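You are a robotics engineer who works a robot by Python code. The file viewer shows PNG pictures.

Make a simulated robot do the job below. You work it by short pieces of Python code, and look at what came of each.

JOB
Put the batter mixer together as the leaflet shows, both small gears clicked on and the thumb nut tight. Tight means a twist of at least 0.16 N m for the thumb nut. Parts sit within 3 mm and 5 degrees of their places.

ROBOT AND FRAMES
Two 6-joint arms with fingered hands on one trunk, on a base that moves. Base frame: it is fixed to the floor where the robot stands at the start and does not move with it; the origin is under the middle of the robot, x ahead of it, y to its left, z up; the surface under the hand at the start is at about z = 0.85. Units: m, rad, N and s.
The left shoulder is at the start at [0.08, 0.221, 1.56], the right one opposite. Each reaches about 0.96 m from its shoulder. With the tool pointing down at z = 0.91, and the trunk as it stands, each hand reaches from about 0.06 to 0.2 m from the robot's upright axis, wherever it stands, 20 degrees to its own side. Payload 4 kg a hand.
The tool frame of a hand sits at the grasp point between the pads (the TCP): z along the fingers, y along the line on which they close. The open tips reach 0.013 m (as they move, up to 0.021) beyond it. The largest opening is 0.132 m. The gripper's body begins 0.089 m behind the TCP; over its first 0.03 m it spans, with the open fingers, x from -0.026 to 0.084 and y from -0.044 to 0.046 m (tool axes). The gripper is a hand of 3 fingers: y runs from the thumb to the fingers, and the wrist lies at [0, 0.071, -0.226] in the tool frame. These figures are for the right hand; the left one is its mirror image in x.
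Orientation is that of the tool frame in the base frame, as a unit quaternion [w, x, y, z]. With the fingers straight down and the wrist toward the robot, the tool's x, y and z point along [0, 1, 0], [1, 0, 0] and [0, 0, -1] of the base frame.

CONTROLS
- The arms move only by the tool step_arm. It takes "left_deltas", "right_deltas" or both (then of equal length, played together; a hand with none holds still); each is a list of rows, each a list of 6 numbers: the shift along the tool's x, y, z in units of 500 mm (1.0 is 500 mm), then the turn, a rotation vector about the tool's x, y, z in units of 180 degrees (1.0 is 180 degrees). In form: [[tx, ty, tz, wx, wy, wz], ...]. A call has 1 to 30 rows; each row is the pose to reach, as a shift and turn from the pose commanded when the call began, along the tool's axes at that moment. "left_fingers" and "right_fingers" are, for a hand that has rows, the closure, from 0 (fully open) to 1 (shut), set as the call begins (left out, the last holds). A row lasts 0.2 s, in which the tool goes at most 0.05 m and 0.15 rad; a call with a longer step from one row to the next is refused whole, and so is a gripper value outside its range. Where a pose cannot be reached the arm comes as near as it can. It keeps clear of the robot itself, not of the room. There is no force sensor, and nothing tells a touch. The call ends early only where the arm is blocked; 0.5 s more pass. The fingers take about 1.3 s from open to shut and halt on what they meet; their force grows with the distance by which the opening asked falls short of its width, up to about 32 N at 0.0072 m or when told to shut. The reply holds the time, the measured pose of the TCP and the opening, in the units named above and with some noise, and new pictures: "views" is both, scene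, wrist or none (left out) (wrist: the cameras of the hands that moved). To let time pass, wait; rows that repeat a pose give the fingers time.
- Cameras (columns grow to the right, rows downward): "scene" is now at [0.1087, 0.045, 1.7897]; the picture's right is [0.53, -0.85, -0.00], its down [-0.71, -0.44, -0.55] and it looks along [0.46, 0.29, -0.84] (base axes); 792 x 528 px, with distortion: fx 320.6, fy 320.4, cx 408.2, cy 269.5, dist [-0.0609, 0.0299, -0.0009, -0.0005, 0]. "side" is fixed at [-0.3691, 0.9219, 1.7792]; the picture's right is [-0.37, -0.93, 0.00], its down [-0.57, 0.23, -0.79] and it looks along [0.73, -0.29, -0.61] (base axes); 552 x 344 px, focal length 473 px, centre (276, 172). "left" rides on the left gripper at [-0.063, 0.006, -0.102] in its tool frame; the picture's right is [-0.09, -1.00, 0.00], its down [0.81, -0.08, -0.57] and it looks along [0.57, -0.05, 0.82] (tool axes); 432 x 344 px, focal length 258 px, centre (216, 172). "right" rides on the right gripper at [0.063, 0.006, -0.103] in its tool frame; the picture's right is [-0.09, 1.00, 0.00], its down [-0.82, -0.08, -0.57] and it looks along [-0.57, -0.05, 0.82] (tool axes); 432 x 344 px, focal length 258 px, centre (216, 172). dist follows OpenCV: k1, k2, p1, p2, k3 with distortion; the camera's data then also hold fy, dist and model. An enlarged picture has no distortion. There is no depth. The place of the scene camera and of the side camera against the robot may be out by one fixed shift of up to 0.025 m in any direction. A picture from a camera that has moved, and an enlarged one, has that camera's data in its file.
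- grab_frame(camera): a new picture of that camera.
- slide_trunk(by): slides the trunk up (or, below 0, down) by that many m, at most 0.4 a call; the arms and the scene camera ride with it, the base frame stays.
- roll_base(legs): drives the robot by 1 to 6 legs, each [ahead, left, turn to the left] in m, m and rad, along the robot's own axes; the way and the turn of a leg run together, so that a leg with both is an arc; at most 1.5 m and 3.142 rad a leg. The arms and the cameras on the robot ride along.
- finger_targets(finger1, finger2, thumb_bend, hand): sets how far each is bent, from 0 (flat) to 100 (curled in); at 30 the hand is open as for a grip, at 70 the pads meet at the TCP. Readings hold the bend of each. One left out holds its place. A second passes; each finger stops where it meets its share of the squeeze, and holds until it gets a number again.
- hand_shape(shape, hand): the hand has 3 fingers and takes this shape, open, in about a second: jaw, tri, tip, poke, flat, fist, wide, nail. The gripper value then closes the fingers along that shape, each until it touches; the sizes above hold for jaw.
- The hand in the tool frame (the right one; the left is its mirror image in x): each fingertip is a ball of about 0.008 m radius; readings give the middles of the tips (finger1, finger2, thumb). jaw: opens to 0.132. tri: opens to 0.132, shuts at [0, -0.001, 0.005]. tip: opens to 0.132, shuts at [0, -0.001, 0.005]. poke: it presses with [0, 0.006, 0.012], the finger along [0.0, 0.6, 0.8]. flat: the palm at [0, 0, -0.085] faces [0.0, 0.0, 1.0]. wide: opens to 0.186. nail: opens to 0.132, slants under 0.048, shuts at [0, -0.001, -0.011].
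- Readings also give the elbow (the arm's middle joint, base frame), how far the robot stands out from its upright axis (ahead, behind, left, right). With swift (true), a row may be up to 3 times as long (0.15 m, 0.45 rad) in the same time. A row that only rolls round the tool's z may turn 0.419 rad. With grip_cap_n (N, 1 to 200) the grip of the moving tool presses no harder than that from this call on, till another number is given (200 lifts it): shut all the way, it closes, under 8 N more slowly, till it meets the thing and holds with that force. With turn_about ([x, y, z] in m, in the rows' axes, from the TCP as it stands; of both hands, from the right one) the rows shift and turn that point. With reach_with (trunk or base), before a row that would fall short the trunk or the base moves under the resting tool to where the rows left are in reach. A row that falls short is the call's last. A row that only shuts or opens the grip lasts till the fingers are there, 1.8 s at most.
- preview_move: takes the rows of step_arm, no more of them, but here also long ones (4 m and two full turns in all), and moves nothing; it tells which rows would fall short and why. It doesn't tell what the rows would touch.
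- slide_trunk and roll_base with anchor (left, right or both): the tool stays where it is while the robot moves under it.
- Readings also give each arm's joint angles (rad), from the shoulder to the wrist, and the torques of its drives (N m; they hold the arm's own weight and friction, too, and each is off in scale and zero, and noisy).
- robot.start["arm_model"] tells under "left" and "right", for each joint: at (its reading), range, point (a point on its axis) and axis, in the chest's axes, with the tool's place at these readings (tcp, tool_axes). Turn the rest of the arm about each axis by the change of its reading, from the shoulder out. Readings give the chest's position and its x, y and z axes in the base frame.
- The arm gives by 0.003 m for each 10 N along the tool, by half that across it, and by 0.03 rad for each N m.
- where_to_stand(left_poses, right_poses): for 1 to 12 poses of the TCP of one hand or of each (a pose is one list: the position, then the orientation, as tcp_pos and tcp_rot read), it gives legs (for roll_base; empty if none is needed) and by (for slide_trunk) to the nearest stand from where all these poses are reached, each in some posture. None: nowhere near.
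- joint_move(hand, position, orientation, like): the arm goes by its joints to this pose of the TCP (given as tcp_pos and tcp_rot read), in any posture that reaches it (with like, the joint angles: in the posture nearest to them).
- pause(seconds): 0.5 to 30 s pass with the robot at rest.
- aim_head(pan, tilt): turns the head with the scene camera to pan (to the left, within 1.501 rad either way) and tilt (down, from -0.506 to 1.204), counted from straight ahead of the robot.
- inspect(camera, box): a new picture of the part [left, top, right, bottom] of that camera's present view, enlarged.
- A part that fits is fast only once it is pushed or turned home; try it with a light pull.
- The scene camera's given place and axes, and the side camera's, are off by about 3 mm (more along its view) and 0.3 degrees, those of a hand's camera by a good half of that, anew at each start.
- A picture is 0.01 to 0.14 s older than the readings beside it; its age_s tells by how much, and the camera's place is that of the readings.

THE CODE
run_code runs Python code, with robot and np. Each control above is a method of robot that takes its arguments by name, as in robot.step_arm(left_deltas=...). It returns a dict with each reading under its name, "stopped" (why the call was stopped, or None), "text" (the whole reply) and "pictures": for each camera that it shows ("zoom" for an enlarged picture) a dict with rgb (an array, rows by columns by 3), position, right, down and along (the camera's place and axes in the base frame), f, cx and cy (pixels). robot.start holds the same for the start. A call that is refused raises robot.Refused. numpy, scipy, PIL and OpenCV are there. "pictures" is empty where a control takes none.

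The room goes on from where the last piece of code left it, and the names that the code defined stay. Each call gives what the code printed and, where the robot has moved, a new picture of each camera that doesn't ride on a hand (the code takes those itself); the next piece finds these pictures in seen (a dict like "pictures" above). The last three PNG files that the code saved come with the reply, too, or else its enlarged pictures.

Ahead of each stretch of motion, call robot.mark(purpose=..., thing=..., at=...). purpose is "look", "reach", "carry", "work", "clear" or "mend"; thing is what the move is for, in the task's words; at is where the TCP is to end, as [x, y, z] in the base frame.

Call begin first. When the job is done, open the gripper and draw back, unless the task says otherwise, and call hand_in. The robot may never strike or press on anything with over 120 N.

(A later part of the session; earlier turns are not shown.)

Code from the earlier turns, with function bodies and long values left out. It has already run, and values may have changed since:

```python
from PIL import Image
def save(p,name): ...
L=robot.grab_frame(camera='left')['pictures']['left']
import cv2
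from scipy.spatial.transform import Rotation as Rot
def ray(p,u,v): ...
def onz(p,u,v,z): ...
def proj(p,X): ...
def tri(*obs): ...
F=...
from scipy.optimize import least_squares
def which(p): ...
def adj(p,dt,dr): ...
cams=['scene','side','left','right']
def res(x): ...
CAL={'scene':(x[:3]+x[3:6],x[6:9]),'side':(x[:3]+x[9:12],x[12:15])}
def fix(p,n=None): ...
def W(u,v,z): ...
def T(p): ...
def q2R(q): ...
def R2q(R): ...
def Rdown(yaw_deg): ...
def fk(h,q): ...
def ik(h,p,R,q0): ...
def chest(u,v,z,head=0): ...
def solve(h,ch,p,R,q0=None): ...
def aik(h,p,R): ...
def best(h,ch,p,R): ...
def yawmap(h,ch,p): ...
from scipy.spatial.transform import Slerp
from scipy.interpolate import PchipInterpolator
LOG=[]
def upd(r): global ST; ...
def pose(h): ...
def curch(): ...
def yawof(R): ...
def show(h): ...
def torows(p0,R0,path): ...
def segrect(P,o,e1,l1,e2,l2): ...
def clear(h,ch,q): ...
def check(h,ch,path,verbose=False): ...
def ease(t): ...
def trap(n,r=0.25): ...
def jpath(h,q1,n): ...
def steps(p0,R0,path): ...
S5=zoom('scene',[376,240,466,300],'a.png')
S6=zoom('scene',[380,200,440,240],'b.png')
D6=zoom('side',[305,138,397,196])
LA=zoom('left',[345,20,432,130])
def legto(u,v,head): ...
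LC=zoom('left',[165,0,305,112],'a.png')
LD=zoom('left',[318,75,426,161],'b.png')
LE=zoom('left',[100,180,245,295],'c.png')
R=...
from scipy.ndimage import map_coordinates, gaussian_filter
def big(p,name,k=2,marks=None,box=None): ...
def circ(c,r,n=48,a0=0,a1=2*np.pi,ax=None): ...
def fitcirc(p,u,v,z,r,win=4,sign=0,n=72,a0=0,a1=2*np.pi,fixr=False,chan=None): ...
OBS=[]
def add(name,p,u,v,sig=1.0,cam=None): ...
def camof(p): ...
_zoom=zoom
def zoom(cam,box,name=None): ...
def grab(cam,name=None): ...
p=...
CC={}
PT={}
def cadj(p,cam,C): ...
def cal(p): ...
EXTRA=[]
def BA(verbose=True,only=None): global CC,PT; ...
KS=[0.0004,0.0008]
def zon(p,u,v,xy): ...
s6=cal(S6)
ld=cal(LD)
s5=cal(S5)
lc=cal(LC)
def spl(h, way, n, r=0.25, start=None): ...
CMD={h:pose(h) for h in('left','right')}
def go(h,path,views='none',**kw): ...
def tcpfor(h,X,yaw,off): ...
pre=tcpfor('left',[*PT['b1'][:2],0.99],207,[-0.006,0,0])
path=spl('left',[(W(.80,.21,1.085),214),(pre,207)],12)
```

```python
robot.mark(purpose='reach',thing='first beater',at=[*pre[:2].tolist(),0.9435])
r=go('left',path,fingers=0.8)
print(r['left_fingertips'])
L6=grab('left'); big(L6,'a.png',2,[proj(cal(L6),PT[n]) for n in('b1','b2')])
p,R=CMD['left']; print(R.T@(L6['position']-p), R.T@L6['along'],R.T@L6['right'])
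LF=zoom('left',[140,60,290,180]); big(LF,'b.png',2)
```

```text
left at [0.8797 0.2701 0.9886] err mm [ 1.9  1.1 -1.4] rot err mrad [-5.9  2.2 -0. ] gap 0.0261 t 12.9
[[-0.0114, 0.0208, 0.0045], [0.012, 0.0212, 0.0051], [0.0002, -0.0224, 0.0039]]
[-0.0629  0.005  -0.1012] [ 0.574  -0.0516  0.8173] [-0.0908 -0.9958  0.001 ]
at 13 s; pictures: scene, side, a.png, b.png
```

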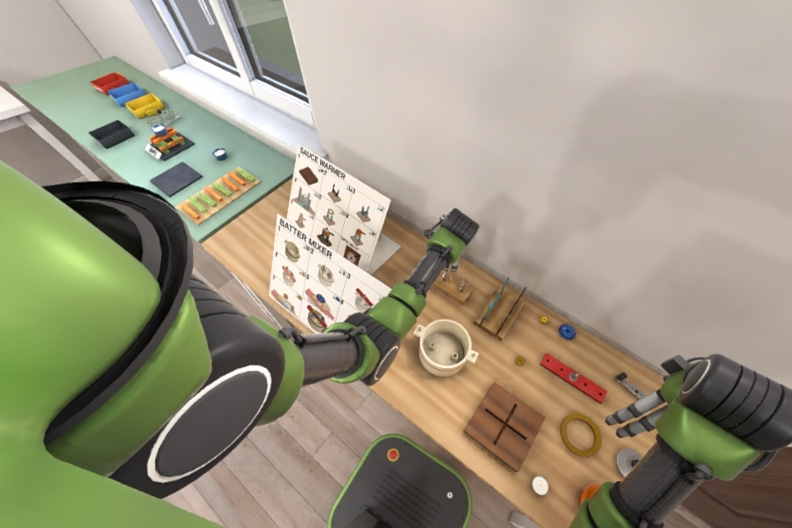

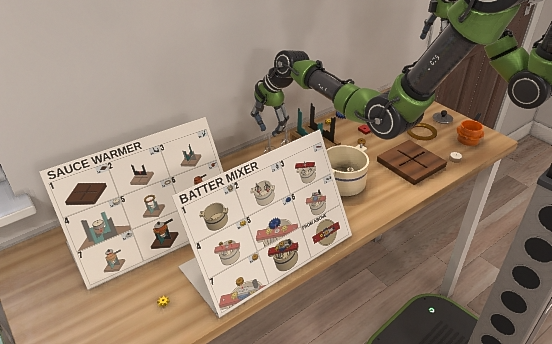

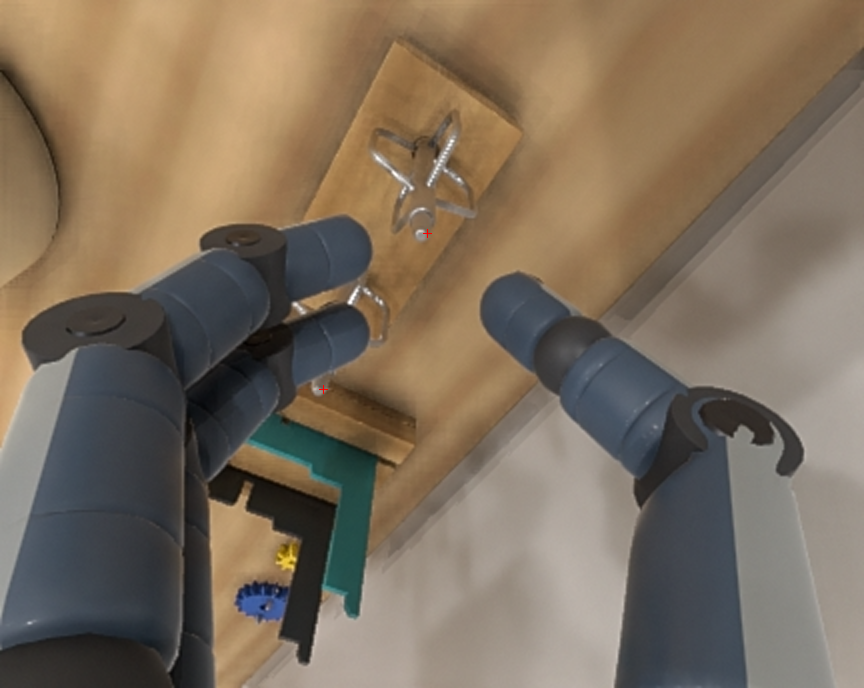

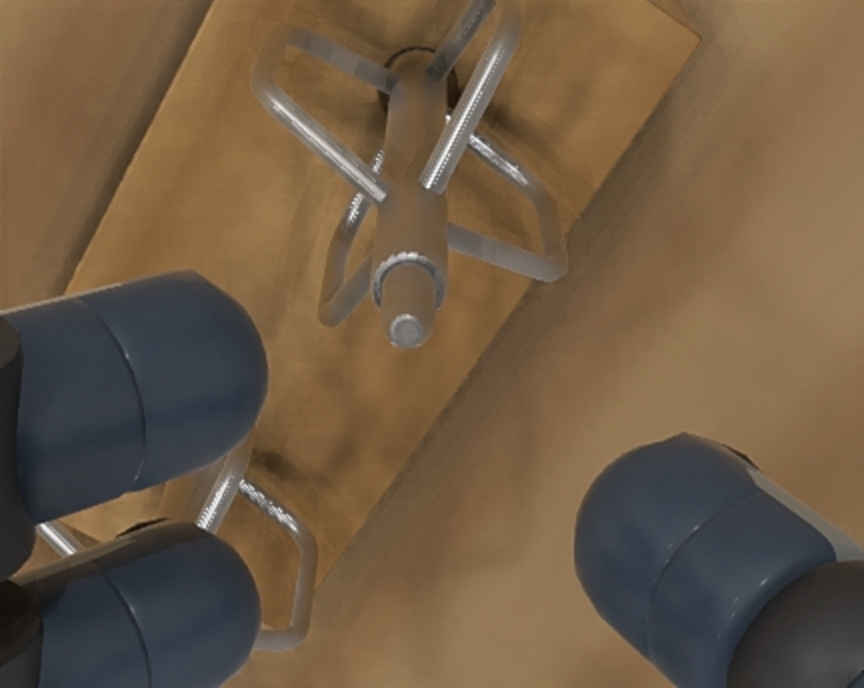

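```python
def mount(h):
    s=-1 if h=='left' else 1
    al=np.array([-s*0.5735,-0.053,0.8175]); al/=np.linalg.norm(al); ri=np.array([-0.092,s*0.9958,0]); ri-=al*(al@ri); ri/=np.linalg.norm(ri)
    return np.array([s*0.063,0.0058,-0.1024]),np.stack([ri,np.cross(al,ri),al],1)
def toolof(p,h=None):
    h=h or camof(p); t,M=mount(h); Rc=np.stack([p['right'],p['down'],p['along']],1); u_,_,vt=np.linalg.svd(Rc); R=u_@vt@M.T
    return np.array(p['position'])-R@t,R
def intool(p,X):
    t,R=toolof(p); return R.T@(np.asarray(X)-t)
def fromtool(p,X):
    t,R=toolof(p); return t+np.asarray(X)@R.T
t,R=toolof(L6); print(T(t),yawof(R),T(R[:,2]))
for X in ([-0.012,0.021,0.0047],[0.012,0.021,0.0047],[0,-0.022,0.004]):
    w=fromtool(LF,X); print(proj(LF,w)*2,proj(cal(LF),w)*2, 2*LF['f']*0.008/np.linalg.norm(w-LF['position']))
add('b1',LF,406.5/2,330/2,0.6)
LG=zoom('left',[100,265,190,337]); big(LG,'a.png',2)
S10=zoom('scene',[402,312,492,382]); big(S10,'b.png',1)
S11=zoom('scene',[420,255,480,300]); big(S11,'c.png',1)
```

```text
[0.8785 0.2691 0.9888] 206.93228916863336 [-0.0006 -0.0008 -1.    ]
[185.2517 370.766 ] [170.6646 367.1625] 98.85540737096716
[186.9015 622.0401] [173.7108 619.4613] 89.81540951186585
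[697.4161 548.4805] [685.1731 545.5718] 93.28139307063972
at 13 s; pictures: a.png, b.png, c.png
```

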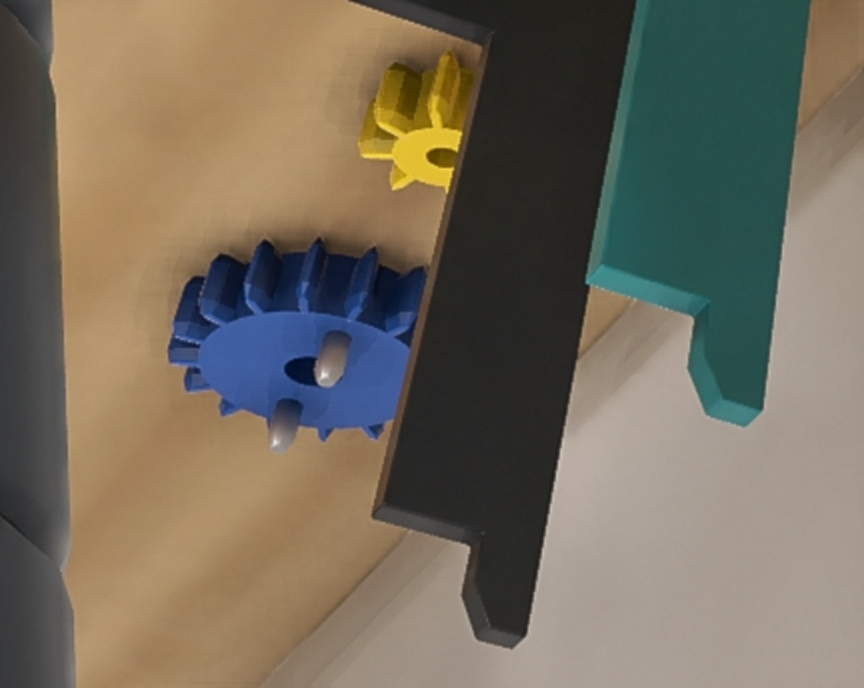

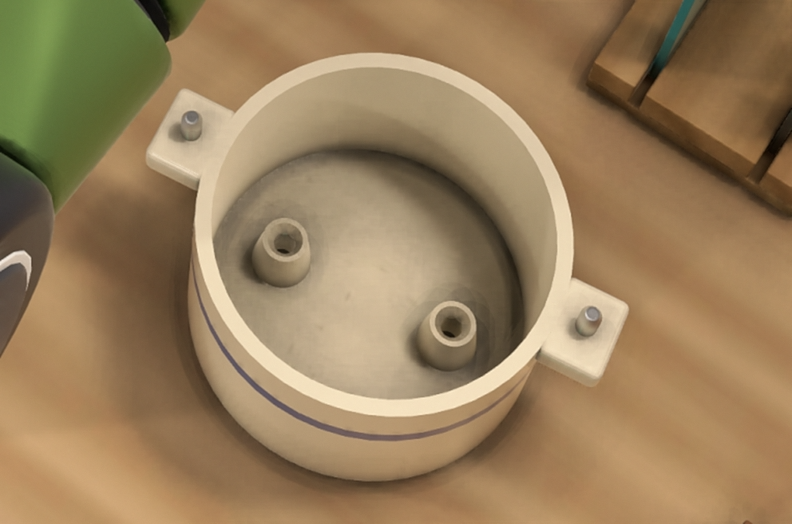

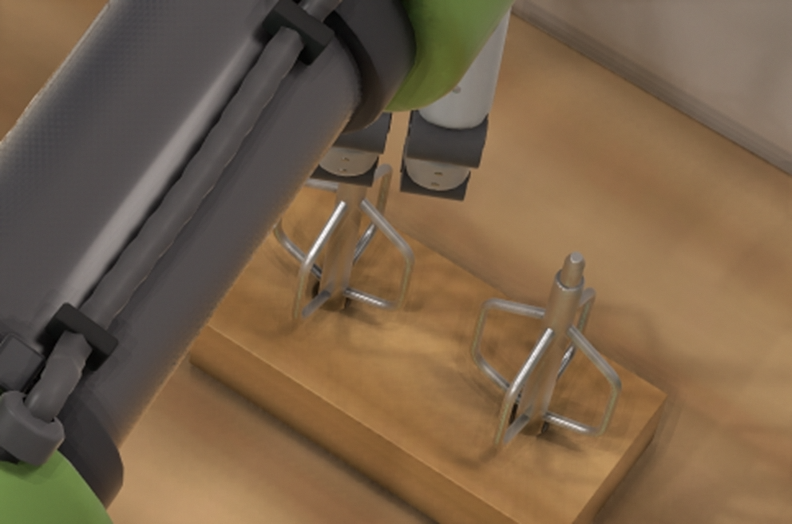

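```python
for n,p,u,v in[('sR',S10,450,321),('sL',S10,286,238)]:
    uv,c,rr,E=fitcirc(cal(p),u,v,0.8777,0.009,win=3); print(n,uv,c,rr); add(n,p,*uv,0.7)
add('pinL',S10,190,116); add('pinR',S10,592,314.5); add('b2',S11,576,257.5)
add('blue',LG,311/2,371/2,1.0); add('gearA',LG,444/2,157/2,1.0); add('bluepin1',LG,327/2,381/2,1.5); add('bluepin2',LG,281/2,446/2,1.5)
add('b2',L6,319.5/2,390.5/2,0.5)
# known spacing: the bridge's holes lie level, pins and sockets lie level and share a middle
EXTRA=[lambda P,C:np.array([P['pinL'][2]-P['pinR'][2],P['sL'][2]-P['sR'][2],P['b1'][2]-P['b2'][2],P['h1'][2]-P['h4'][2],P['h2'][2]-P['h3'][2],P['h1'][2]-P['h2'][2]])/0.0002,
       lambda P,C:(P['pinL']+P['pinR']-P['sL']-P['sR'])[:2]/0.0004]
BA();
print('in tool',intool(LF,PT['b1']), np.linalg.norm(PT['sL']-PT['sR']),np.linalg.norm(PT['pinL']-PT['pinR']),np.linalg.norm(PT['h1']-PT['h4']),np.linalg.norm(PT['h2']-PT['h3']))
```

```text
sR [452.9804 323.6798] [0.6269 0.2817 0.8777] 0.009018545547611398
sL [285.2879 239.7495] [0.597  0.3475 0.8777] 0.009004069540261315
cost 26.4 n 84 sh [ 0.012   0.0042 -0.0112]
[[-0.5044  0.3882  2.9633  0.2794  2.2737 -3.0274]
 [ 1.118  -0.9321  0.736  -0.1683  0.8257  4.1361]
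 [ 1.1795  0.2616 -0.0709 -1.676   0.6889 -0.1759]
 [-0.3497  0.6326  1.203  -1.0336 -0.2822 -0.8033]]
sd [[0.6263 0.7407 1.274  1.3226 1.415  1.448 ]
 [0.9395 0.9929 1.6898 2.1436 2.075  2.1313]]
K rms [0.0722 0.088  0.1269 0.1708 0.1102 0.323 ]
gearA [0.9339 0.198  0.8603] T [ 0.9533 -0.0522  0.8603] sd [0.8 0.6 1.7]
blue [0.9605 0.1264 0.8603] T [ 0.9603 -0.1281  0.8603] sd [0.9 0.8 1.7]
bluepin1 [0.9565 0.1397 0.8677] T [ 0.9599 -0.1143  0.8677] sd [1.  0.8 1.7]
bluepin2 [0.9654 0.1136 0.8671] T [ 0.9617 -0.1418  0.8671] sd [1.  0.8 1.7]
nut [0.7738 0.1558 0.8632] T [ 0.7876 -0.0512  0.8632] sd [1.  0.6 1.8]
h1 [0.838  0.1061 0.8611] T [ 0.8367 -0.1158  0.8611] sd [0.9 0.7 1.7]
h2 [0.8496 0.0636 0.8611] T [ 0.8368 -0.1599  0.8611] sd [0.9 0.8 1.7]
h3 [ 0.8683 -0.0057  0.8611] T [ 0.8369 -0.2317  0.8611] sd [1.  0.9 1.7]
h4 [ 0.8799 -0.0481  0.8611] T [ 0.837  -0.2756  0.8611] sd [1.  1.  1.7]
post [0.8587 0.0292 0.8928] T [ 0.8367 -0.1955  0.8928] sd [1.  0.9 1.8]
washer [0.859  0.0289 0.8612] T [ 0.8369 -0.1959  0.8612] sd [1.2 0.9 1.9]
knob [ 0.9609 -0.0545  0.8871] T [ 0.9135 -0.3029  0.8871] sd [1.4 1.2 2. ]
ch1 [ 0.9679 -0.096   0.8581] T [ 0.9094 -0.3448  0.8581] sd [1.4 1.3 2. ]
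ch0 [ 0.969  -0.1091  0.8589] T [ 0.9072 -0.3578  0.8589] sd [1.4 1.3 2.1]
ch2 [ 0.9708 -0.1225  0.8597] T [ 0.9054 -0.3711  0.8597] sd [1.4 1.4 2.1]
b1 [0.7726 0.4917 0.9592] T [0.874  0.2734 0.9592] sd [0.6 0.5 1.5]
b2 [0.7899 0.4281 0.9591] T [0.8741 0.2076 0.9591] sd [0.6 0.5 1.5]
pinR [0.6461 0.2416 0.9526] T [0.6867 0.0649 0.9526] sd [0.6 0.5 1.5]
wick [ 0.5807 -0.0836  0.8663] T [ 0.5388 -0.2319  0.8663] sd [1.  1.1 1.9]
handle [ 0.7111 -0.2788  0.9052] T [ 0.614  -0.4544  0.9052] sd [1.7 2.1 2.8]
lidknob [ 0.7965 -0.1985  0.8829] T [ 0.7173 -0.3992  0.8829] sd [2.4 1.9 4.1]
ring [ 0.754  -0.077   0.8586] T [ 0.7079 -0.2707  0.8586] sd [2.1 1.6 2.9]
sR [0.6282 0.2814 0.879 ] T [0.6798 0.1081 0.879 ] sd [0.6 0.5 1.6]
sL [0.598  0.3473 0.8789] T [0.6678 0.1795 0.8789] sd [0.6 0.6 1.6]
pinL [0.5802 0.3873 0.9527] T [0.661  0.2228 0.9527] sd [0.7 0.7 1.5]
outliers []
in tool [-0.0059  0.002   0.0297] 0.07247188961459687 0.15994170631984148 0.15979255714512644 0.07181044674597345
at 13 s; pictures: none, as the robot has not moved
```

```python
def rel(h,d,n,dyaw=0,r=0.3,frame='tool',rot=None):
    p0,R0=CMD[h]; d=np.asarray(d,float); d=R0@d if frame=='tool' else d
    rv=np.array([0,0,np.radians(dyaw)]) if rot is None else np.asarray(rot)
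    return [(p0+d*s,Rot.from_rotvec(rv*s).as_matrix()@R0) for s in trap(n,r)]
p0,R0=CMD['left']
path=[(p0+R0@np.array([0,0.0025*min(1,3*s),0.0444*s]),R0) for s in trap(6,.3)]
r=go('left',path)
LH=zoom('left',[140,90,290,210]); big(LH,'a.png',2,[proj(cal(LH),PT['b1'])])
t,R=toolof(LH); print(T(t),yawof(R),T(R[:,2]),T(CMD['left'][0]),intool(LH,PT['b1']))
S12=zoom('scene',[420,255,480,300]); big(S12,'b.png',1)
```

```text
left at [0.878  0.2697 0.9463] err mm [2.3 1.9 0.7] rot err mrad [-4.7  3.8 -0. ] gap 0.0261 t 14.5
[0.8778 0.2697 0.946 ] 207.01430783664387 [-0.0005 -0.0026 -1.    ] [0.8756 0.2678 0.9456] [-0.005   0.0017 -0.0131]
at 15 s; pictures: scene, side, a.png, b.png
```

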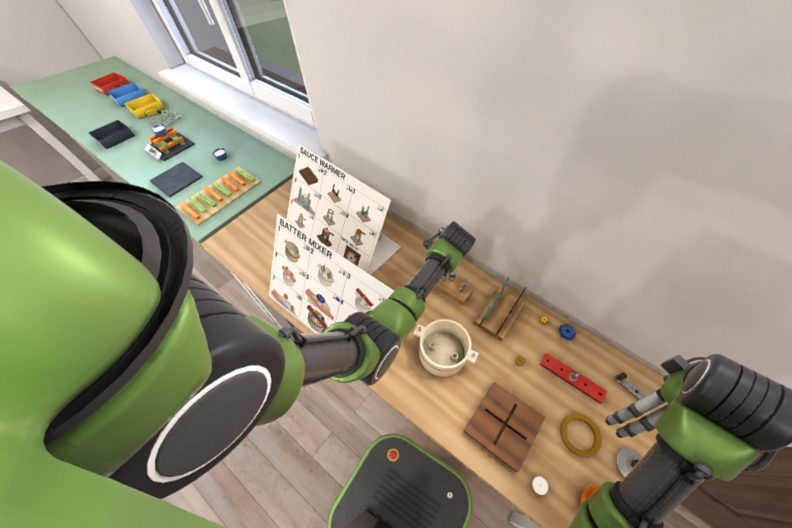

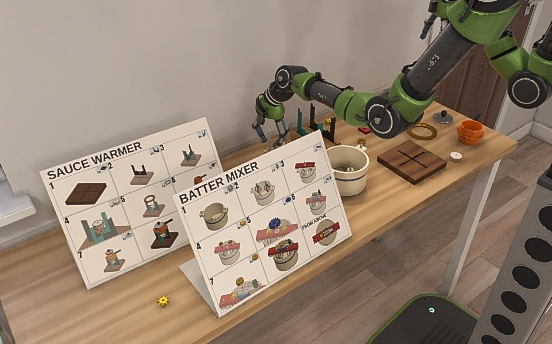

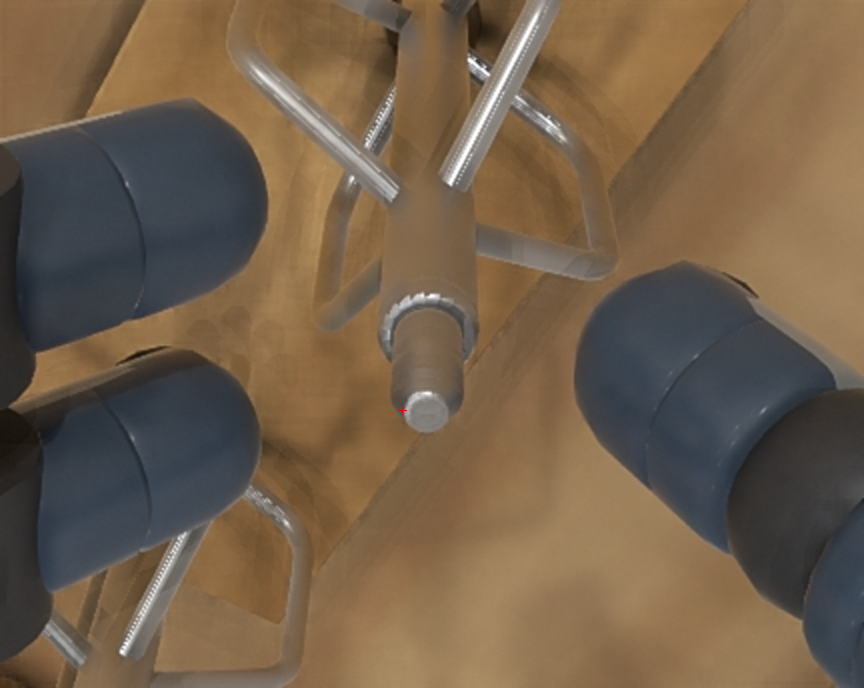

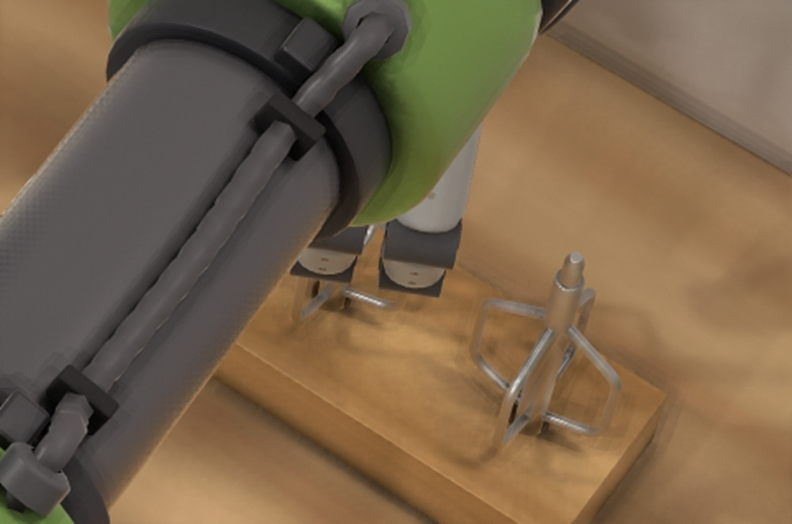

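```python
def tp(p):
    # the same picture with its camera placed in the tool frame (calibrated)
    h=camof(p); t,M=mount(h); q=dict(p); q['position']=t; q['right'],q['down'],q['along']=M.T
    return cadj(q,h,CC)
lh=tp(LH); lf=tp(LF)
for z in(-0.013,-0.0147,-0.016): print(z,onz(lh,427/2,412/2,z),onz(lf,406.5/2,330/2,z+0.0444))
for z in(-0.003,): print('shoulder',onz(lh,428.5/2,335/2,z),onz(lh,378/2,335/2,z)-onz(lh,479/2,335/2,z))
print(T(tri((cal(LH),427/2,412/2),(cal(S6),253,117))[0]))
```

```text
-0.013 [-0.0049 -0.     -0.013 ] [-0.0051  0.0022  0.0314]
-0.0147 [-0.006   0.     -0.0147] [-0.0058  0.0022  0.0297]
-0.016 [-0.0069  0.0001 -0.016 ] [-0.0064  0.0023  0.0284]
shoulder [-0.0055 -0.     -0.003 ] [0.0007 0.0078 0.    ]
[0.8757 0.2738 0.9581]
at 15 s; pictures: none, as the robot has not moved
```

```python
r=go('left',[CMD['left']],fingers=1.0,grip_cap_n=16)
print(r['left_fingertips'],r['left_bend'])
LI=zoom('left',[140,60,290,210]); big(LI,'a.png',2)
```

```text
left at [0.8785 0.268  0.9467] err mm [2.9 0.2 1.1] rot err mrad [-4.7  3.8 -0. ] gap 0.0001 t 16.9
[[-0.0125, 0.0104, 0.0054], [0.0121, 0.002, 0.0034], [0.0, -0.006, 0.0043]] [69.0, 72.0, 70.0]
at 17 s; pictures: scene, side, a.png
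```

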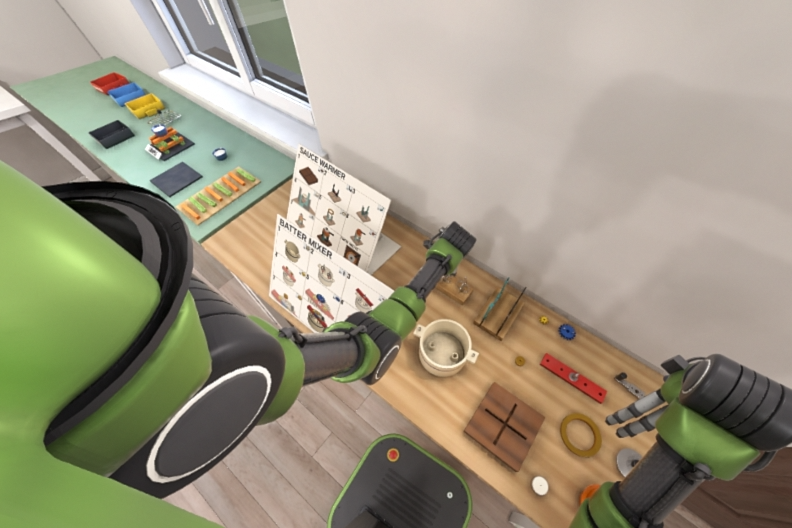

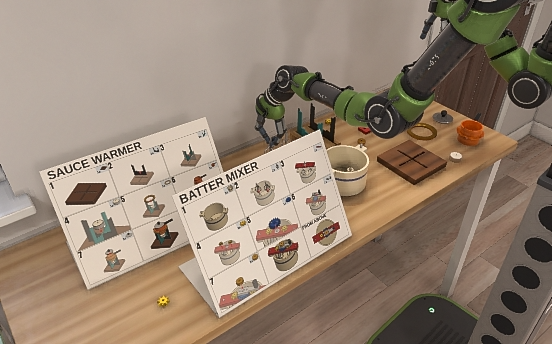

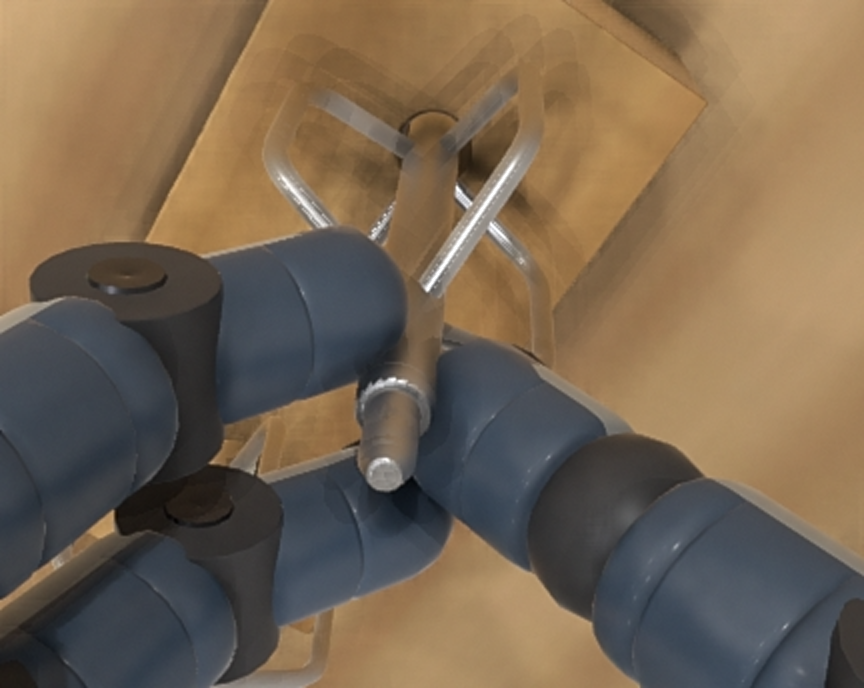

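```python
li=tp(LI)
top=onz(li,385/2,474/2,-0.0145); sh=onz(li,394/2,404/2,-0.003); hole=onz(li,434/2,140/2,0.073)
print(top,sh,hole, onz(lf,420/2,88/2,0.073+0.0444))
c=sh+(sh-top)*(0.0075/0.0115); print('at tips',c)
for t_ in r['left_fingertips']: print(np.linalg.norm((np.array(t_)-c)[:2]))
S13=zoom('scene',[420,255,480,300]); big(S13,'a.png',1)
D7=zoom('side',[245,115,307,160]); big(D7,'b.png',2)
```

```text
[-0.0048  0.0038 -0.0145] [-0.0054  0.0034 -0.003 ] [-0.0071 -0.0003  0.073 ] [-0.0052  0.0017  0.1174]
at tips [-0.0058  0.0031  0.0045]
0.009935848723807577
0.017916092262835047
0.010763862193932808
at 17 s; pictures: a.png, b.png
```

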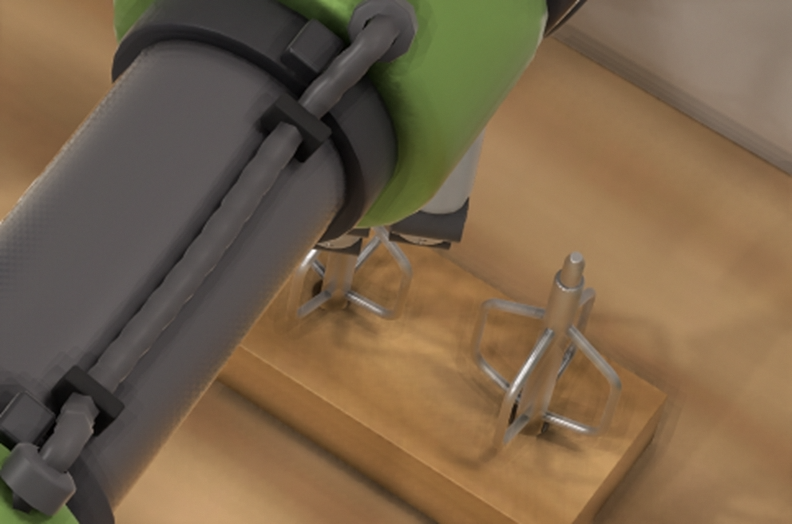

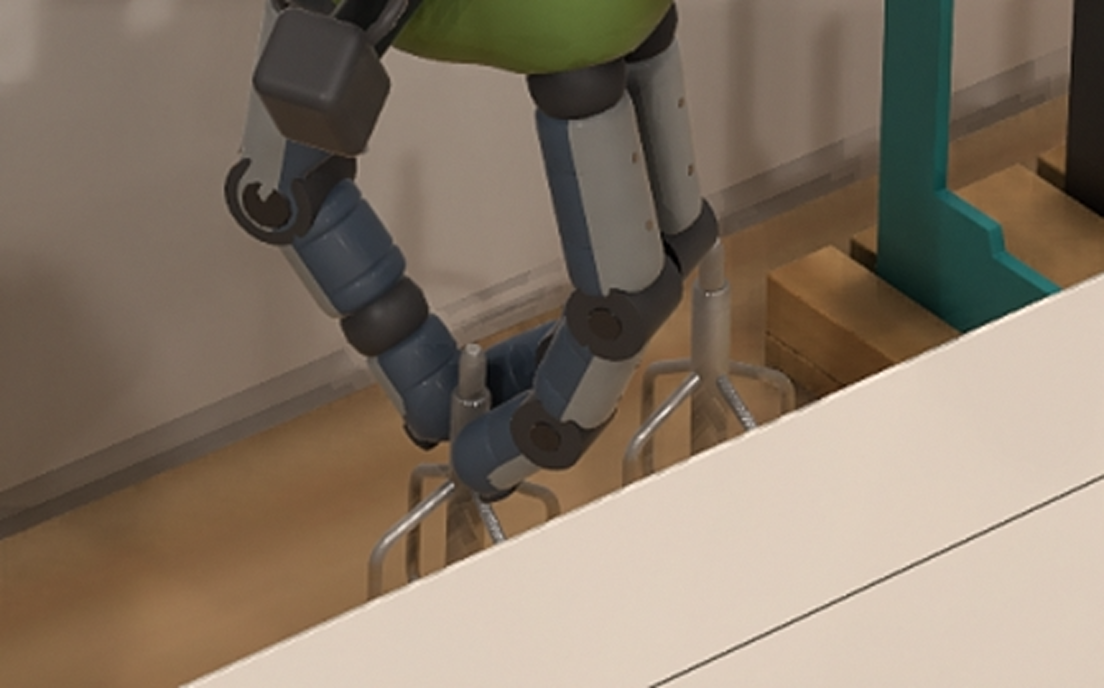

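```python
robot.mark(purpose='carry',thing='first beater',at=[*PT['sR'][:2].tolist(),0.95])
p0,R0=CMD['left']
zs=[0.004,0.012,0.024,0.042,0.064,0.086,0.103,0.112]
r=go('left',[(p0+[0,0,z]+R0@np.array([0,-0.002*min(1,z/0.012),0]),R0) for z in zs])
print(r['left_fingertips'])
LJ=zoom('left',[140,60,290,210]); big(LJ,'a.png',2)
D8=zoom('side',[240,85,320,150]); big(D8,'b.png',2)
S14=zoom('scene',[410,225,500,295]); big(S14,'c.png',1)
```

```text
left at [0.8795 0.2698 1.0578] err mm [2.1 1.1 0.2] rot err mrad [-4.4  1.  -0. ] gap 0.0001 t 18.9
[[-0.0125, 0.0104, 0.0054], [0.0121, 0.002, 0.0034], [0.0, -0.006, 0.0043]]
at 19 s; pictures: scene, side, a.png, b.png, c.png
```

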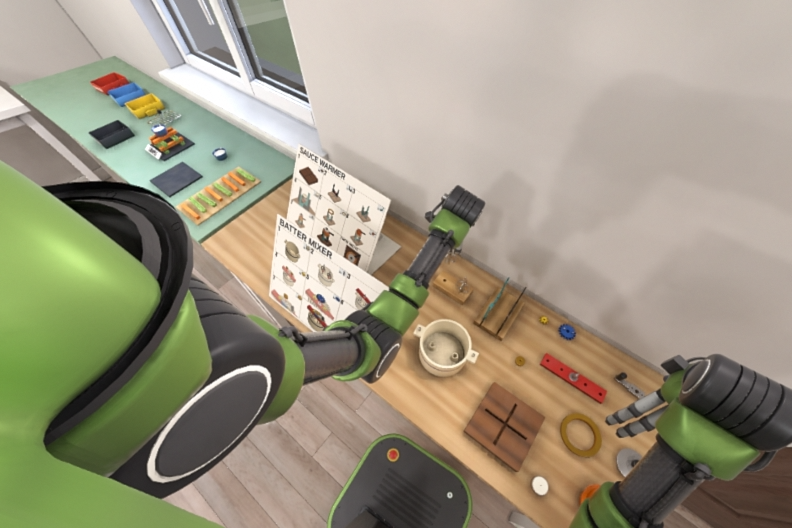

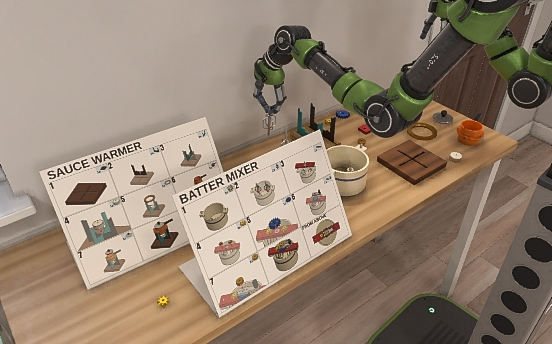

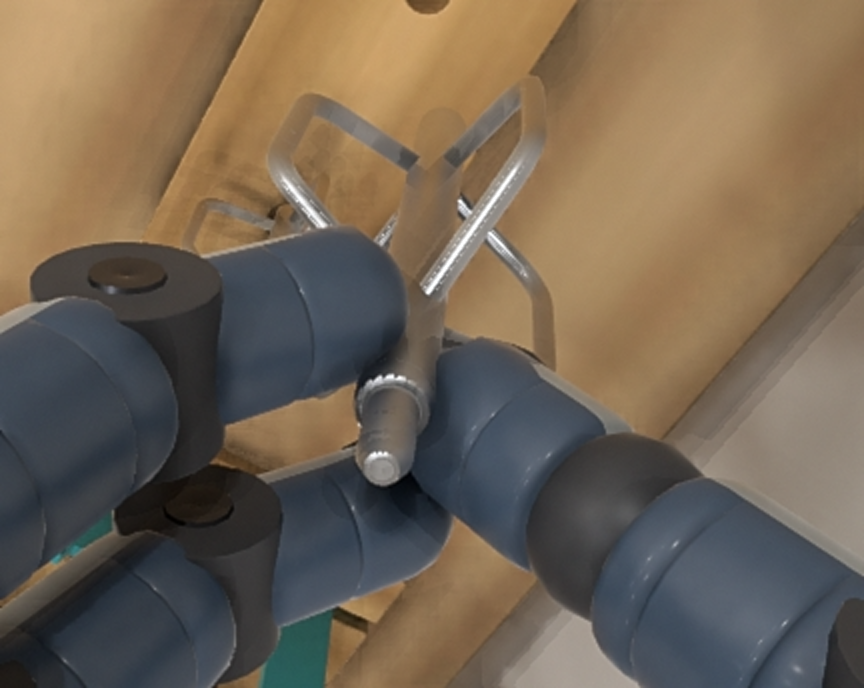

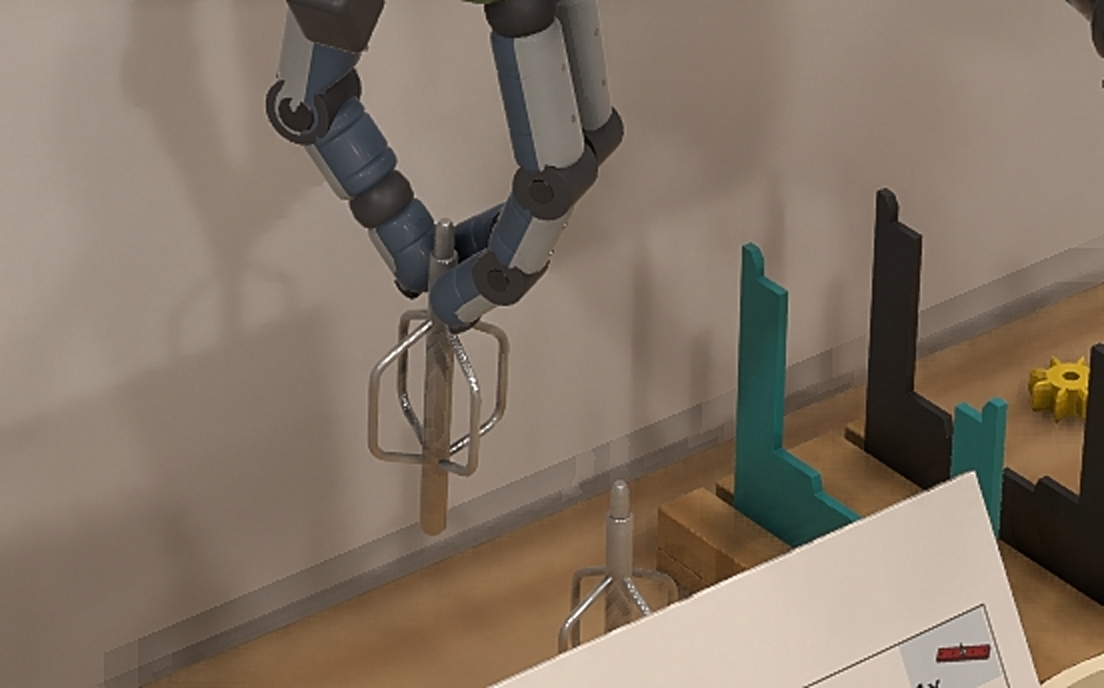

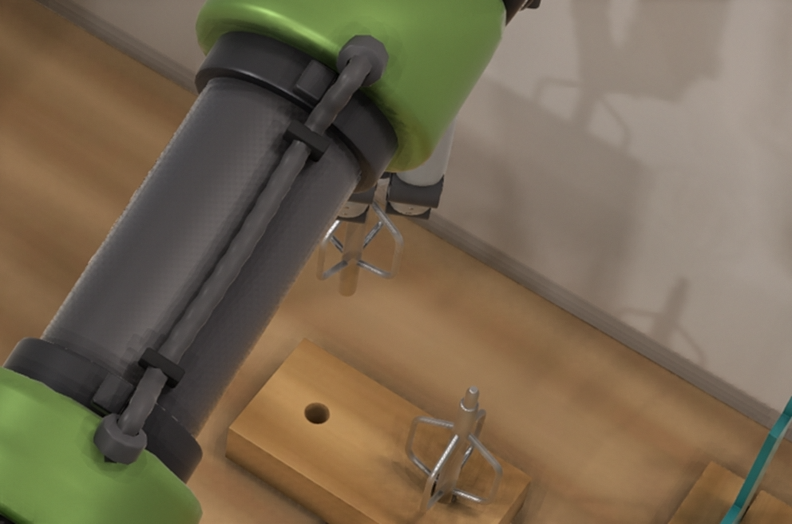

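```python
lj=cal(LJ); d8=cal(D8); s14=cal(S14)
foot,e=tri((lj,441/2,130/2),(d8,433/2,523/2),(s14,347,288)); top,e2=tri((lj,381/2,468/2),(d8,445/2,223/2))
print(T(foot),e,T(top),e2,np.linalg.norm(top-foot),intool(LJ,foot),intool(LJ,top))
lj=tp(LJ)
for z in (0.082,0.085,0.088,0.091): print(onz(lj,441/2,130/2,z))
print(onz(lj,381/2,468/2,-0.014),onz(lj,392/2,401/2,-0.0025))
print('hole',T(onz(s14,317,413,0.872)))
# wires
for u,v in[(276,160),(536,143)]: print(onz(lj,u/2,v/2,0.030))
for u,v in[(308,100),(530,80)]: print(onz(lj,u/2,v/2,0.057))
```

```text
[0.8793 0.2728 0.9686] [0.0008, 0.0002, 0.0009] [0.8751 0.2698 1.0692] [0.0004, 0.0004] 0.1007475587036397 [-0.0038 -0.0014  0.0909] [-0.0026  0.0039 -0.0097]
[-0.0058 -0.0015  0.082 ]
[-0.0049 -0.0016  0.085 ]
[-0.004  -0.0017  0.088 ]
[-0.0031 -0.0018  0.091 ]
[-0.0051  0.0042 -0.014 ] [-0.0054  0.0036 -0.0025]
hole [0.8755 0.2747 0.872 ]
[-0.0168  0.0185  0.03  ]
[-0.0215 -0.0105  0.03  ]
[-0.0159  0.0173  0.057 ]
[-0.0212 -0.0117  0.057 ]
at 19 s; pictures: none, as the robot has not moved
```

```python
kn,e=tri((cal(LJ),127/2,275/2),(d8,500/2,281/2)); print('knuckle',intool(LJ,kn)-(intool(LJ,top)-[-0.0051,0.0042,-0.014]),e)
d=np.linalg.norm(kn-LJ['position']); print('r',95/2/LJ['f']*d*0.96)
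kn,e=tri((cal(LJ),127/2,275/2),(cal(D7),546/2,438/2)); 
s10=cal(S10)
for z in (0.938,0.940,0.942):
    a=fitcirc(cal(S5),380,236,z,0.069,win=5); b=fitcirc(s10,383,234,z,0.069,win=5); print(z,T(a[1]),a[2],T(b[1]),b[2])
print('mid',T((PT['pinL']+PT['pinR'])/2))
print('pin base',T(zon(cal(S5),602,257,PT['pinR'])),T(zon(cal(S5),160,209,PT['pinL'])),T(zon(cal(D6),336,54,PT['pinR'])))
print('socket base',T(zon(s10,446,345,PT['sR'])))
```

```text
knuckle [-0.0201  0.0281 -0.0094] [0.0001, 0.0001]
r 0.008454508569622867
0.938 [0.6744 0.1436 0.938 ] 0.07009038564128552 [0.6739 0.1438 0.938 ] 0.07000735302571162
0.94 [0.6731 0.1433 0.94  ] 0.06991666574541744 [0.6732 0.1435 0.94  ] 0.06984068295343683
0.942 [0.6717 0.143  0.942 ] 0.06975136628516113 [0.6724 0.1433 0.942 ] 0.06967614927126738
mid [0.6739 0.1439 0.9527]
pin base [0.6868 0.0644 0.9391] [0.661  0.223  0.9384] [0.6866 0.0649 0.9404]
socket base [0.6799 0.1079 0.8524]
at 19 s; pictures: none, as the robot has not moved
```

```python
def align(a,b):
    a=np.asarray(a)/np.linalg.norm(a); b=np.asarray(b)/np.linalg.norm(b); v=np.cross(a,b); s=np.linalg.norm(v)
    return np.eye(3) if s<1e-9 else Rot.from_rotvec(v/s*np.arctan2(s,a@b)).as_matrix()
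def spl2(h,way,n,r=0.25):
    # way: list of (position, rotation or None); rotation blends between the given ones
    p0,R0=CMD[h]; P=np.array([p0]+[w[0] for w in way]); Rs=[R0]
    for w in way: Rs.append(w[1] if w[1] is not None else Rs[-1])
    an=[Rot.from_matrix(Rs[i].T@Rs[i+1]).magnitude() for i in range(len(way))]
    d=np.hypot(np.linalg.norm(np.diff(P,axis=0),axis=1),0.25*np.array(an))+1e-6; t=np.concatenate([[0],np.cumsum(d)])/d.sum(); t[-1]=1
    f=PchipInterpolator(t,P); sl=Slerp(t,Rot.from_matrix(Rs))
    return [(f(min(s,1)),sl(min(s,1)).as_matrix()) for s in trap(n,r)]
BIAS={'left':W(0.0018,0.001,0),'right':np.zeros(3)}
footT=np.array([-0.0044,-0.0016,0.0865]); topT=np.array([-0.0051,0.0042,-0.014])
Rp=Rdown(225)@align(footT-topT,[0,0,1])
def at(h,X,R,off): return np.asarray(X,float)-R@np.asarray(off)-BIAS[h]
sR=PT['sR']
path=spl2('left',[(at('left',[*(sR[:2]+W(.03,.02,0)[:2]),0.972],Rp,footT),Rp),(at('left',[*sR[:2],0.95],Rp,footT),Rp),(at('left',[*sR[:2],0.892],Rp,footT),Rp)],17)
print(steps(*CMD['left'],path),check('left',curch(),path))
for p,R in path: print(T(p+R@footT+BIAS['left']))
```

```text
(np.float64(0.026864539310739094), 0.03415944087708974) (np.float64(0.303), {'leaf': 0.095, 'leaf2': 0.156, 'wall': 0.066})
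[0.8751 0.2707 0.9711]
[0.8673 0.2628 0.9712]
[0.8552 0.2509 0.9714]
[0.8389 0.2353 0.9715]
[0.8208 0.2186 0.9717]
[0.8027 0.2026 0.9718]
[0.7847 0.1871 0.9718]
[0.7666 0.1722 0.9719]
[0.7486 0.1577 0.9719]
[0.7305 0.1437 0.972 ]
[0.7125 0.1301 0.972 ]
[0.6912 0.1154 0.9646]
[0.6798 0.1081 0.9475]
[0.6798 0.1081 0.9285]
[0.6798 0.1081 0.9109]
[0.6798 0.1081 0.8981]
[0.6798 0.1081 0.892 ]
at 19 s; pictures: none, as the robot has not moved
```

```python
r=go('left',path)
LK=zoom('left',[175,65,270,141]); big(LK,'a.png',2,[proj(cal(LK),PT['sR']),proj(tp(LK),footT)])
S15=zoom('scene',[412,320,492,382]); big(S15,'b.png',1)
D9=zoom('side',[315,125,385,185]); big(D9,'c.png',2)
```

```text
left at [0.6844 0.105  0.9795] err mm [ 0.4 -0.9  1.1] rot err mrad [ 0.9 -2.3  1.8] gap 0.0001 t 23.4
at 23 s; pictures: scene, side, a.png, b.png, c.png
```

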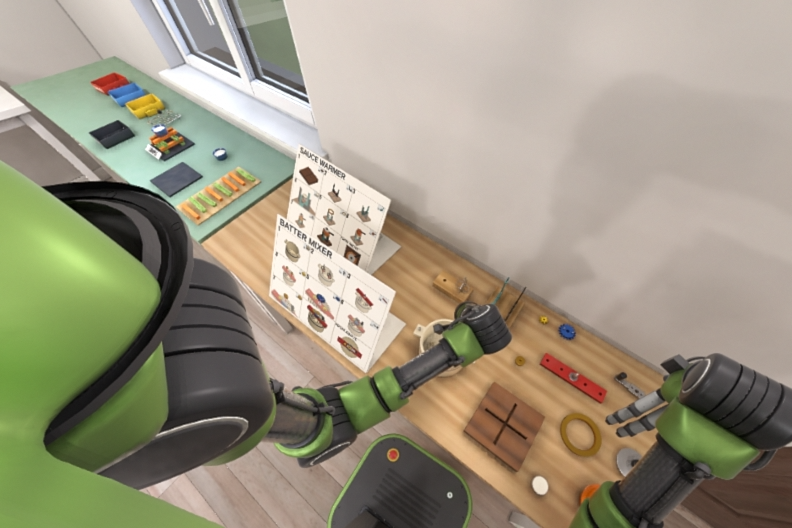

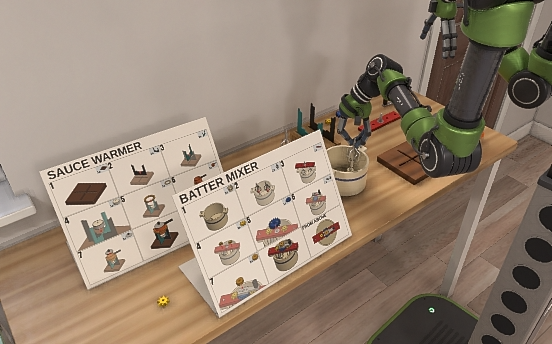

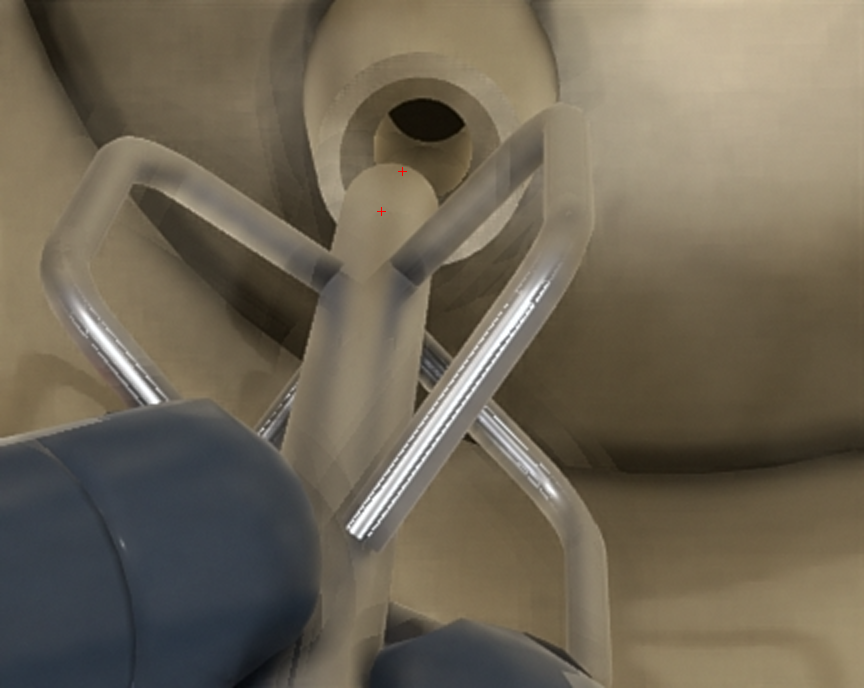

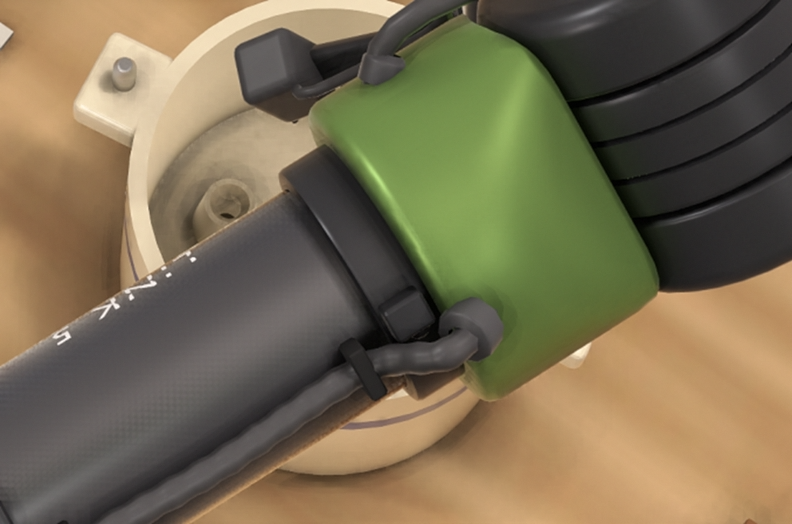

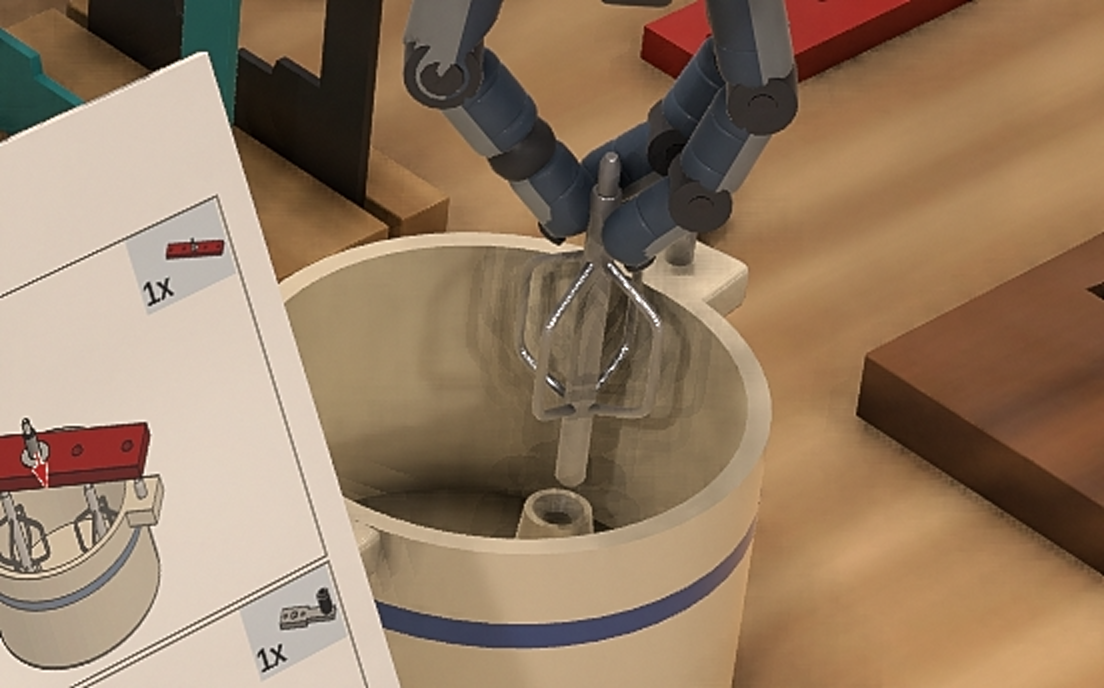

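```python
lk=cal(LK); d9=cal(D9)
f_,e=tri((lk,390/2,212/2),(d9,571/2,471/2)); s_,e2=tri((lk,420.5/2,157/2),(d9,557/2,508/2))
print(T(f_),e,T(s_),e2,'diff',T(s_-f_))
for dz in(0.011,0.013,0.015):
    print(dz,T(onz(lk,420.5/2,157/2,0.879)-onz(lk,390/2,212/2,0.879+dz)),T(onz(d9,557/2,508/2,0.879)-onz(d9,571/2,471/2,0.879+dz)))
LL=zoom('left',[140,60,290,210]); big(LL,'a.png',2,[proj(tp(LL),topT)])
t_,e=tri((cal(LL),381/2,468/2),(d9,611/2,158/2)); print('axis',T(t_-f_),e)
```

```text
[0.6785 0.1076 0.8923] [0.0009, 0.0009] [0.6792 0.1101 0.8805] [0.0005, 0.0005] diff [ 0.0007  0.0025 -0.0118]
0.011 [ 0.0002  0.0024 -0.011 ] [ 0.0002  0.0035 -0.011 ]
0.013 [ 0.0006  0.002  -0.013 ] [ 0.002   0.0015 -0.013 ]
0.015 [ 0.001   0.0015 -0.015 ] [ 0.0038 -0.0005 -0.015 ]
axis [-0.0008 -0.0001  0.1008] [0.0008, 0.0008]
at 23 s; pictures: a.png
```

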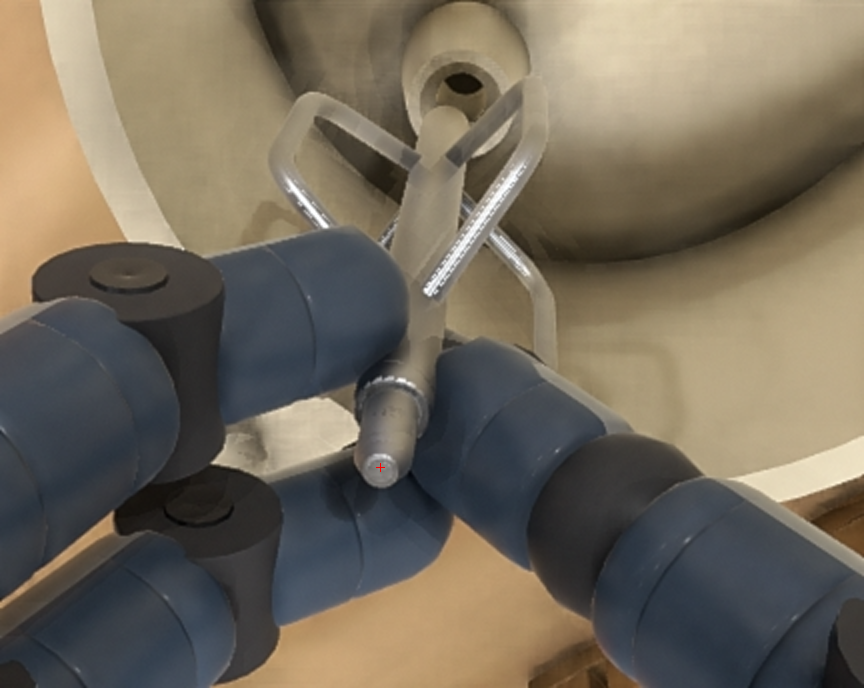

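```python
print('bore bottom',T(zon(lk,429/2,100/2,onz(lk,420.5/2,157/2,0.879))))
p0,R0=CMD['left']; c=W(0.0005,0.0022,0)
path=[(p0+c*s+[0,0,-z],R0) for s,z in[(0.7,0.002),(1,0.005),(1,0.009),(1,0.013),(1,0.018),(1,0.023),(1,0.027),(1,0.030)]]
r=go('left',path)
print(r['left_fingertips'],r['left_joint torques'])
LM=zoom('left',[140,60,290,210]); big(LM,'a.png',2,[proj(tp(LM),topT)])
D10=zoom('side',[315,125,385,185]); big(D10,'c.png',2)
```

```text
bore bottom [0.6799 0.1101 0.8605]
left at [0.6863 0.1099 0.9485] err mm [1.9 1.8 0.1] rot err mrad [ 0.9 -2.3  1.8] gap 0.0001 t 25.3
[[-0.0125, 0.0104, 0.0054], [0.0121, 0.002, 0.0034], [0.0, -0.006, 0.0043]] [-0.46, 7.25, -0.66, 6.87, -0.74, 0.05, 0.01]
at 25 s; pictures: scene, side, a.png, c.png
```

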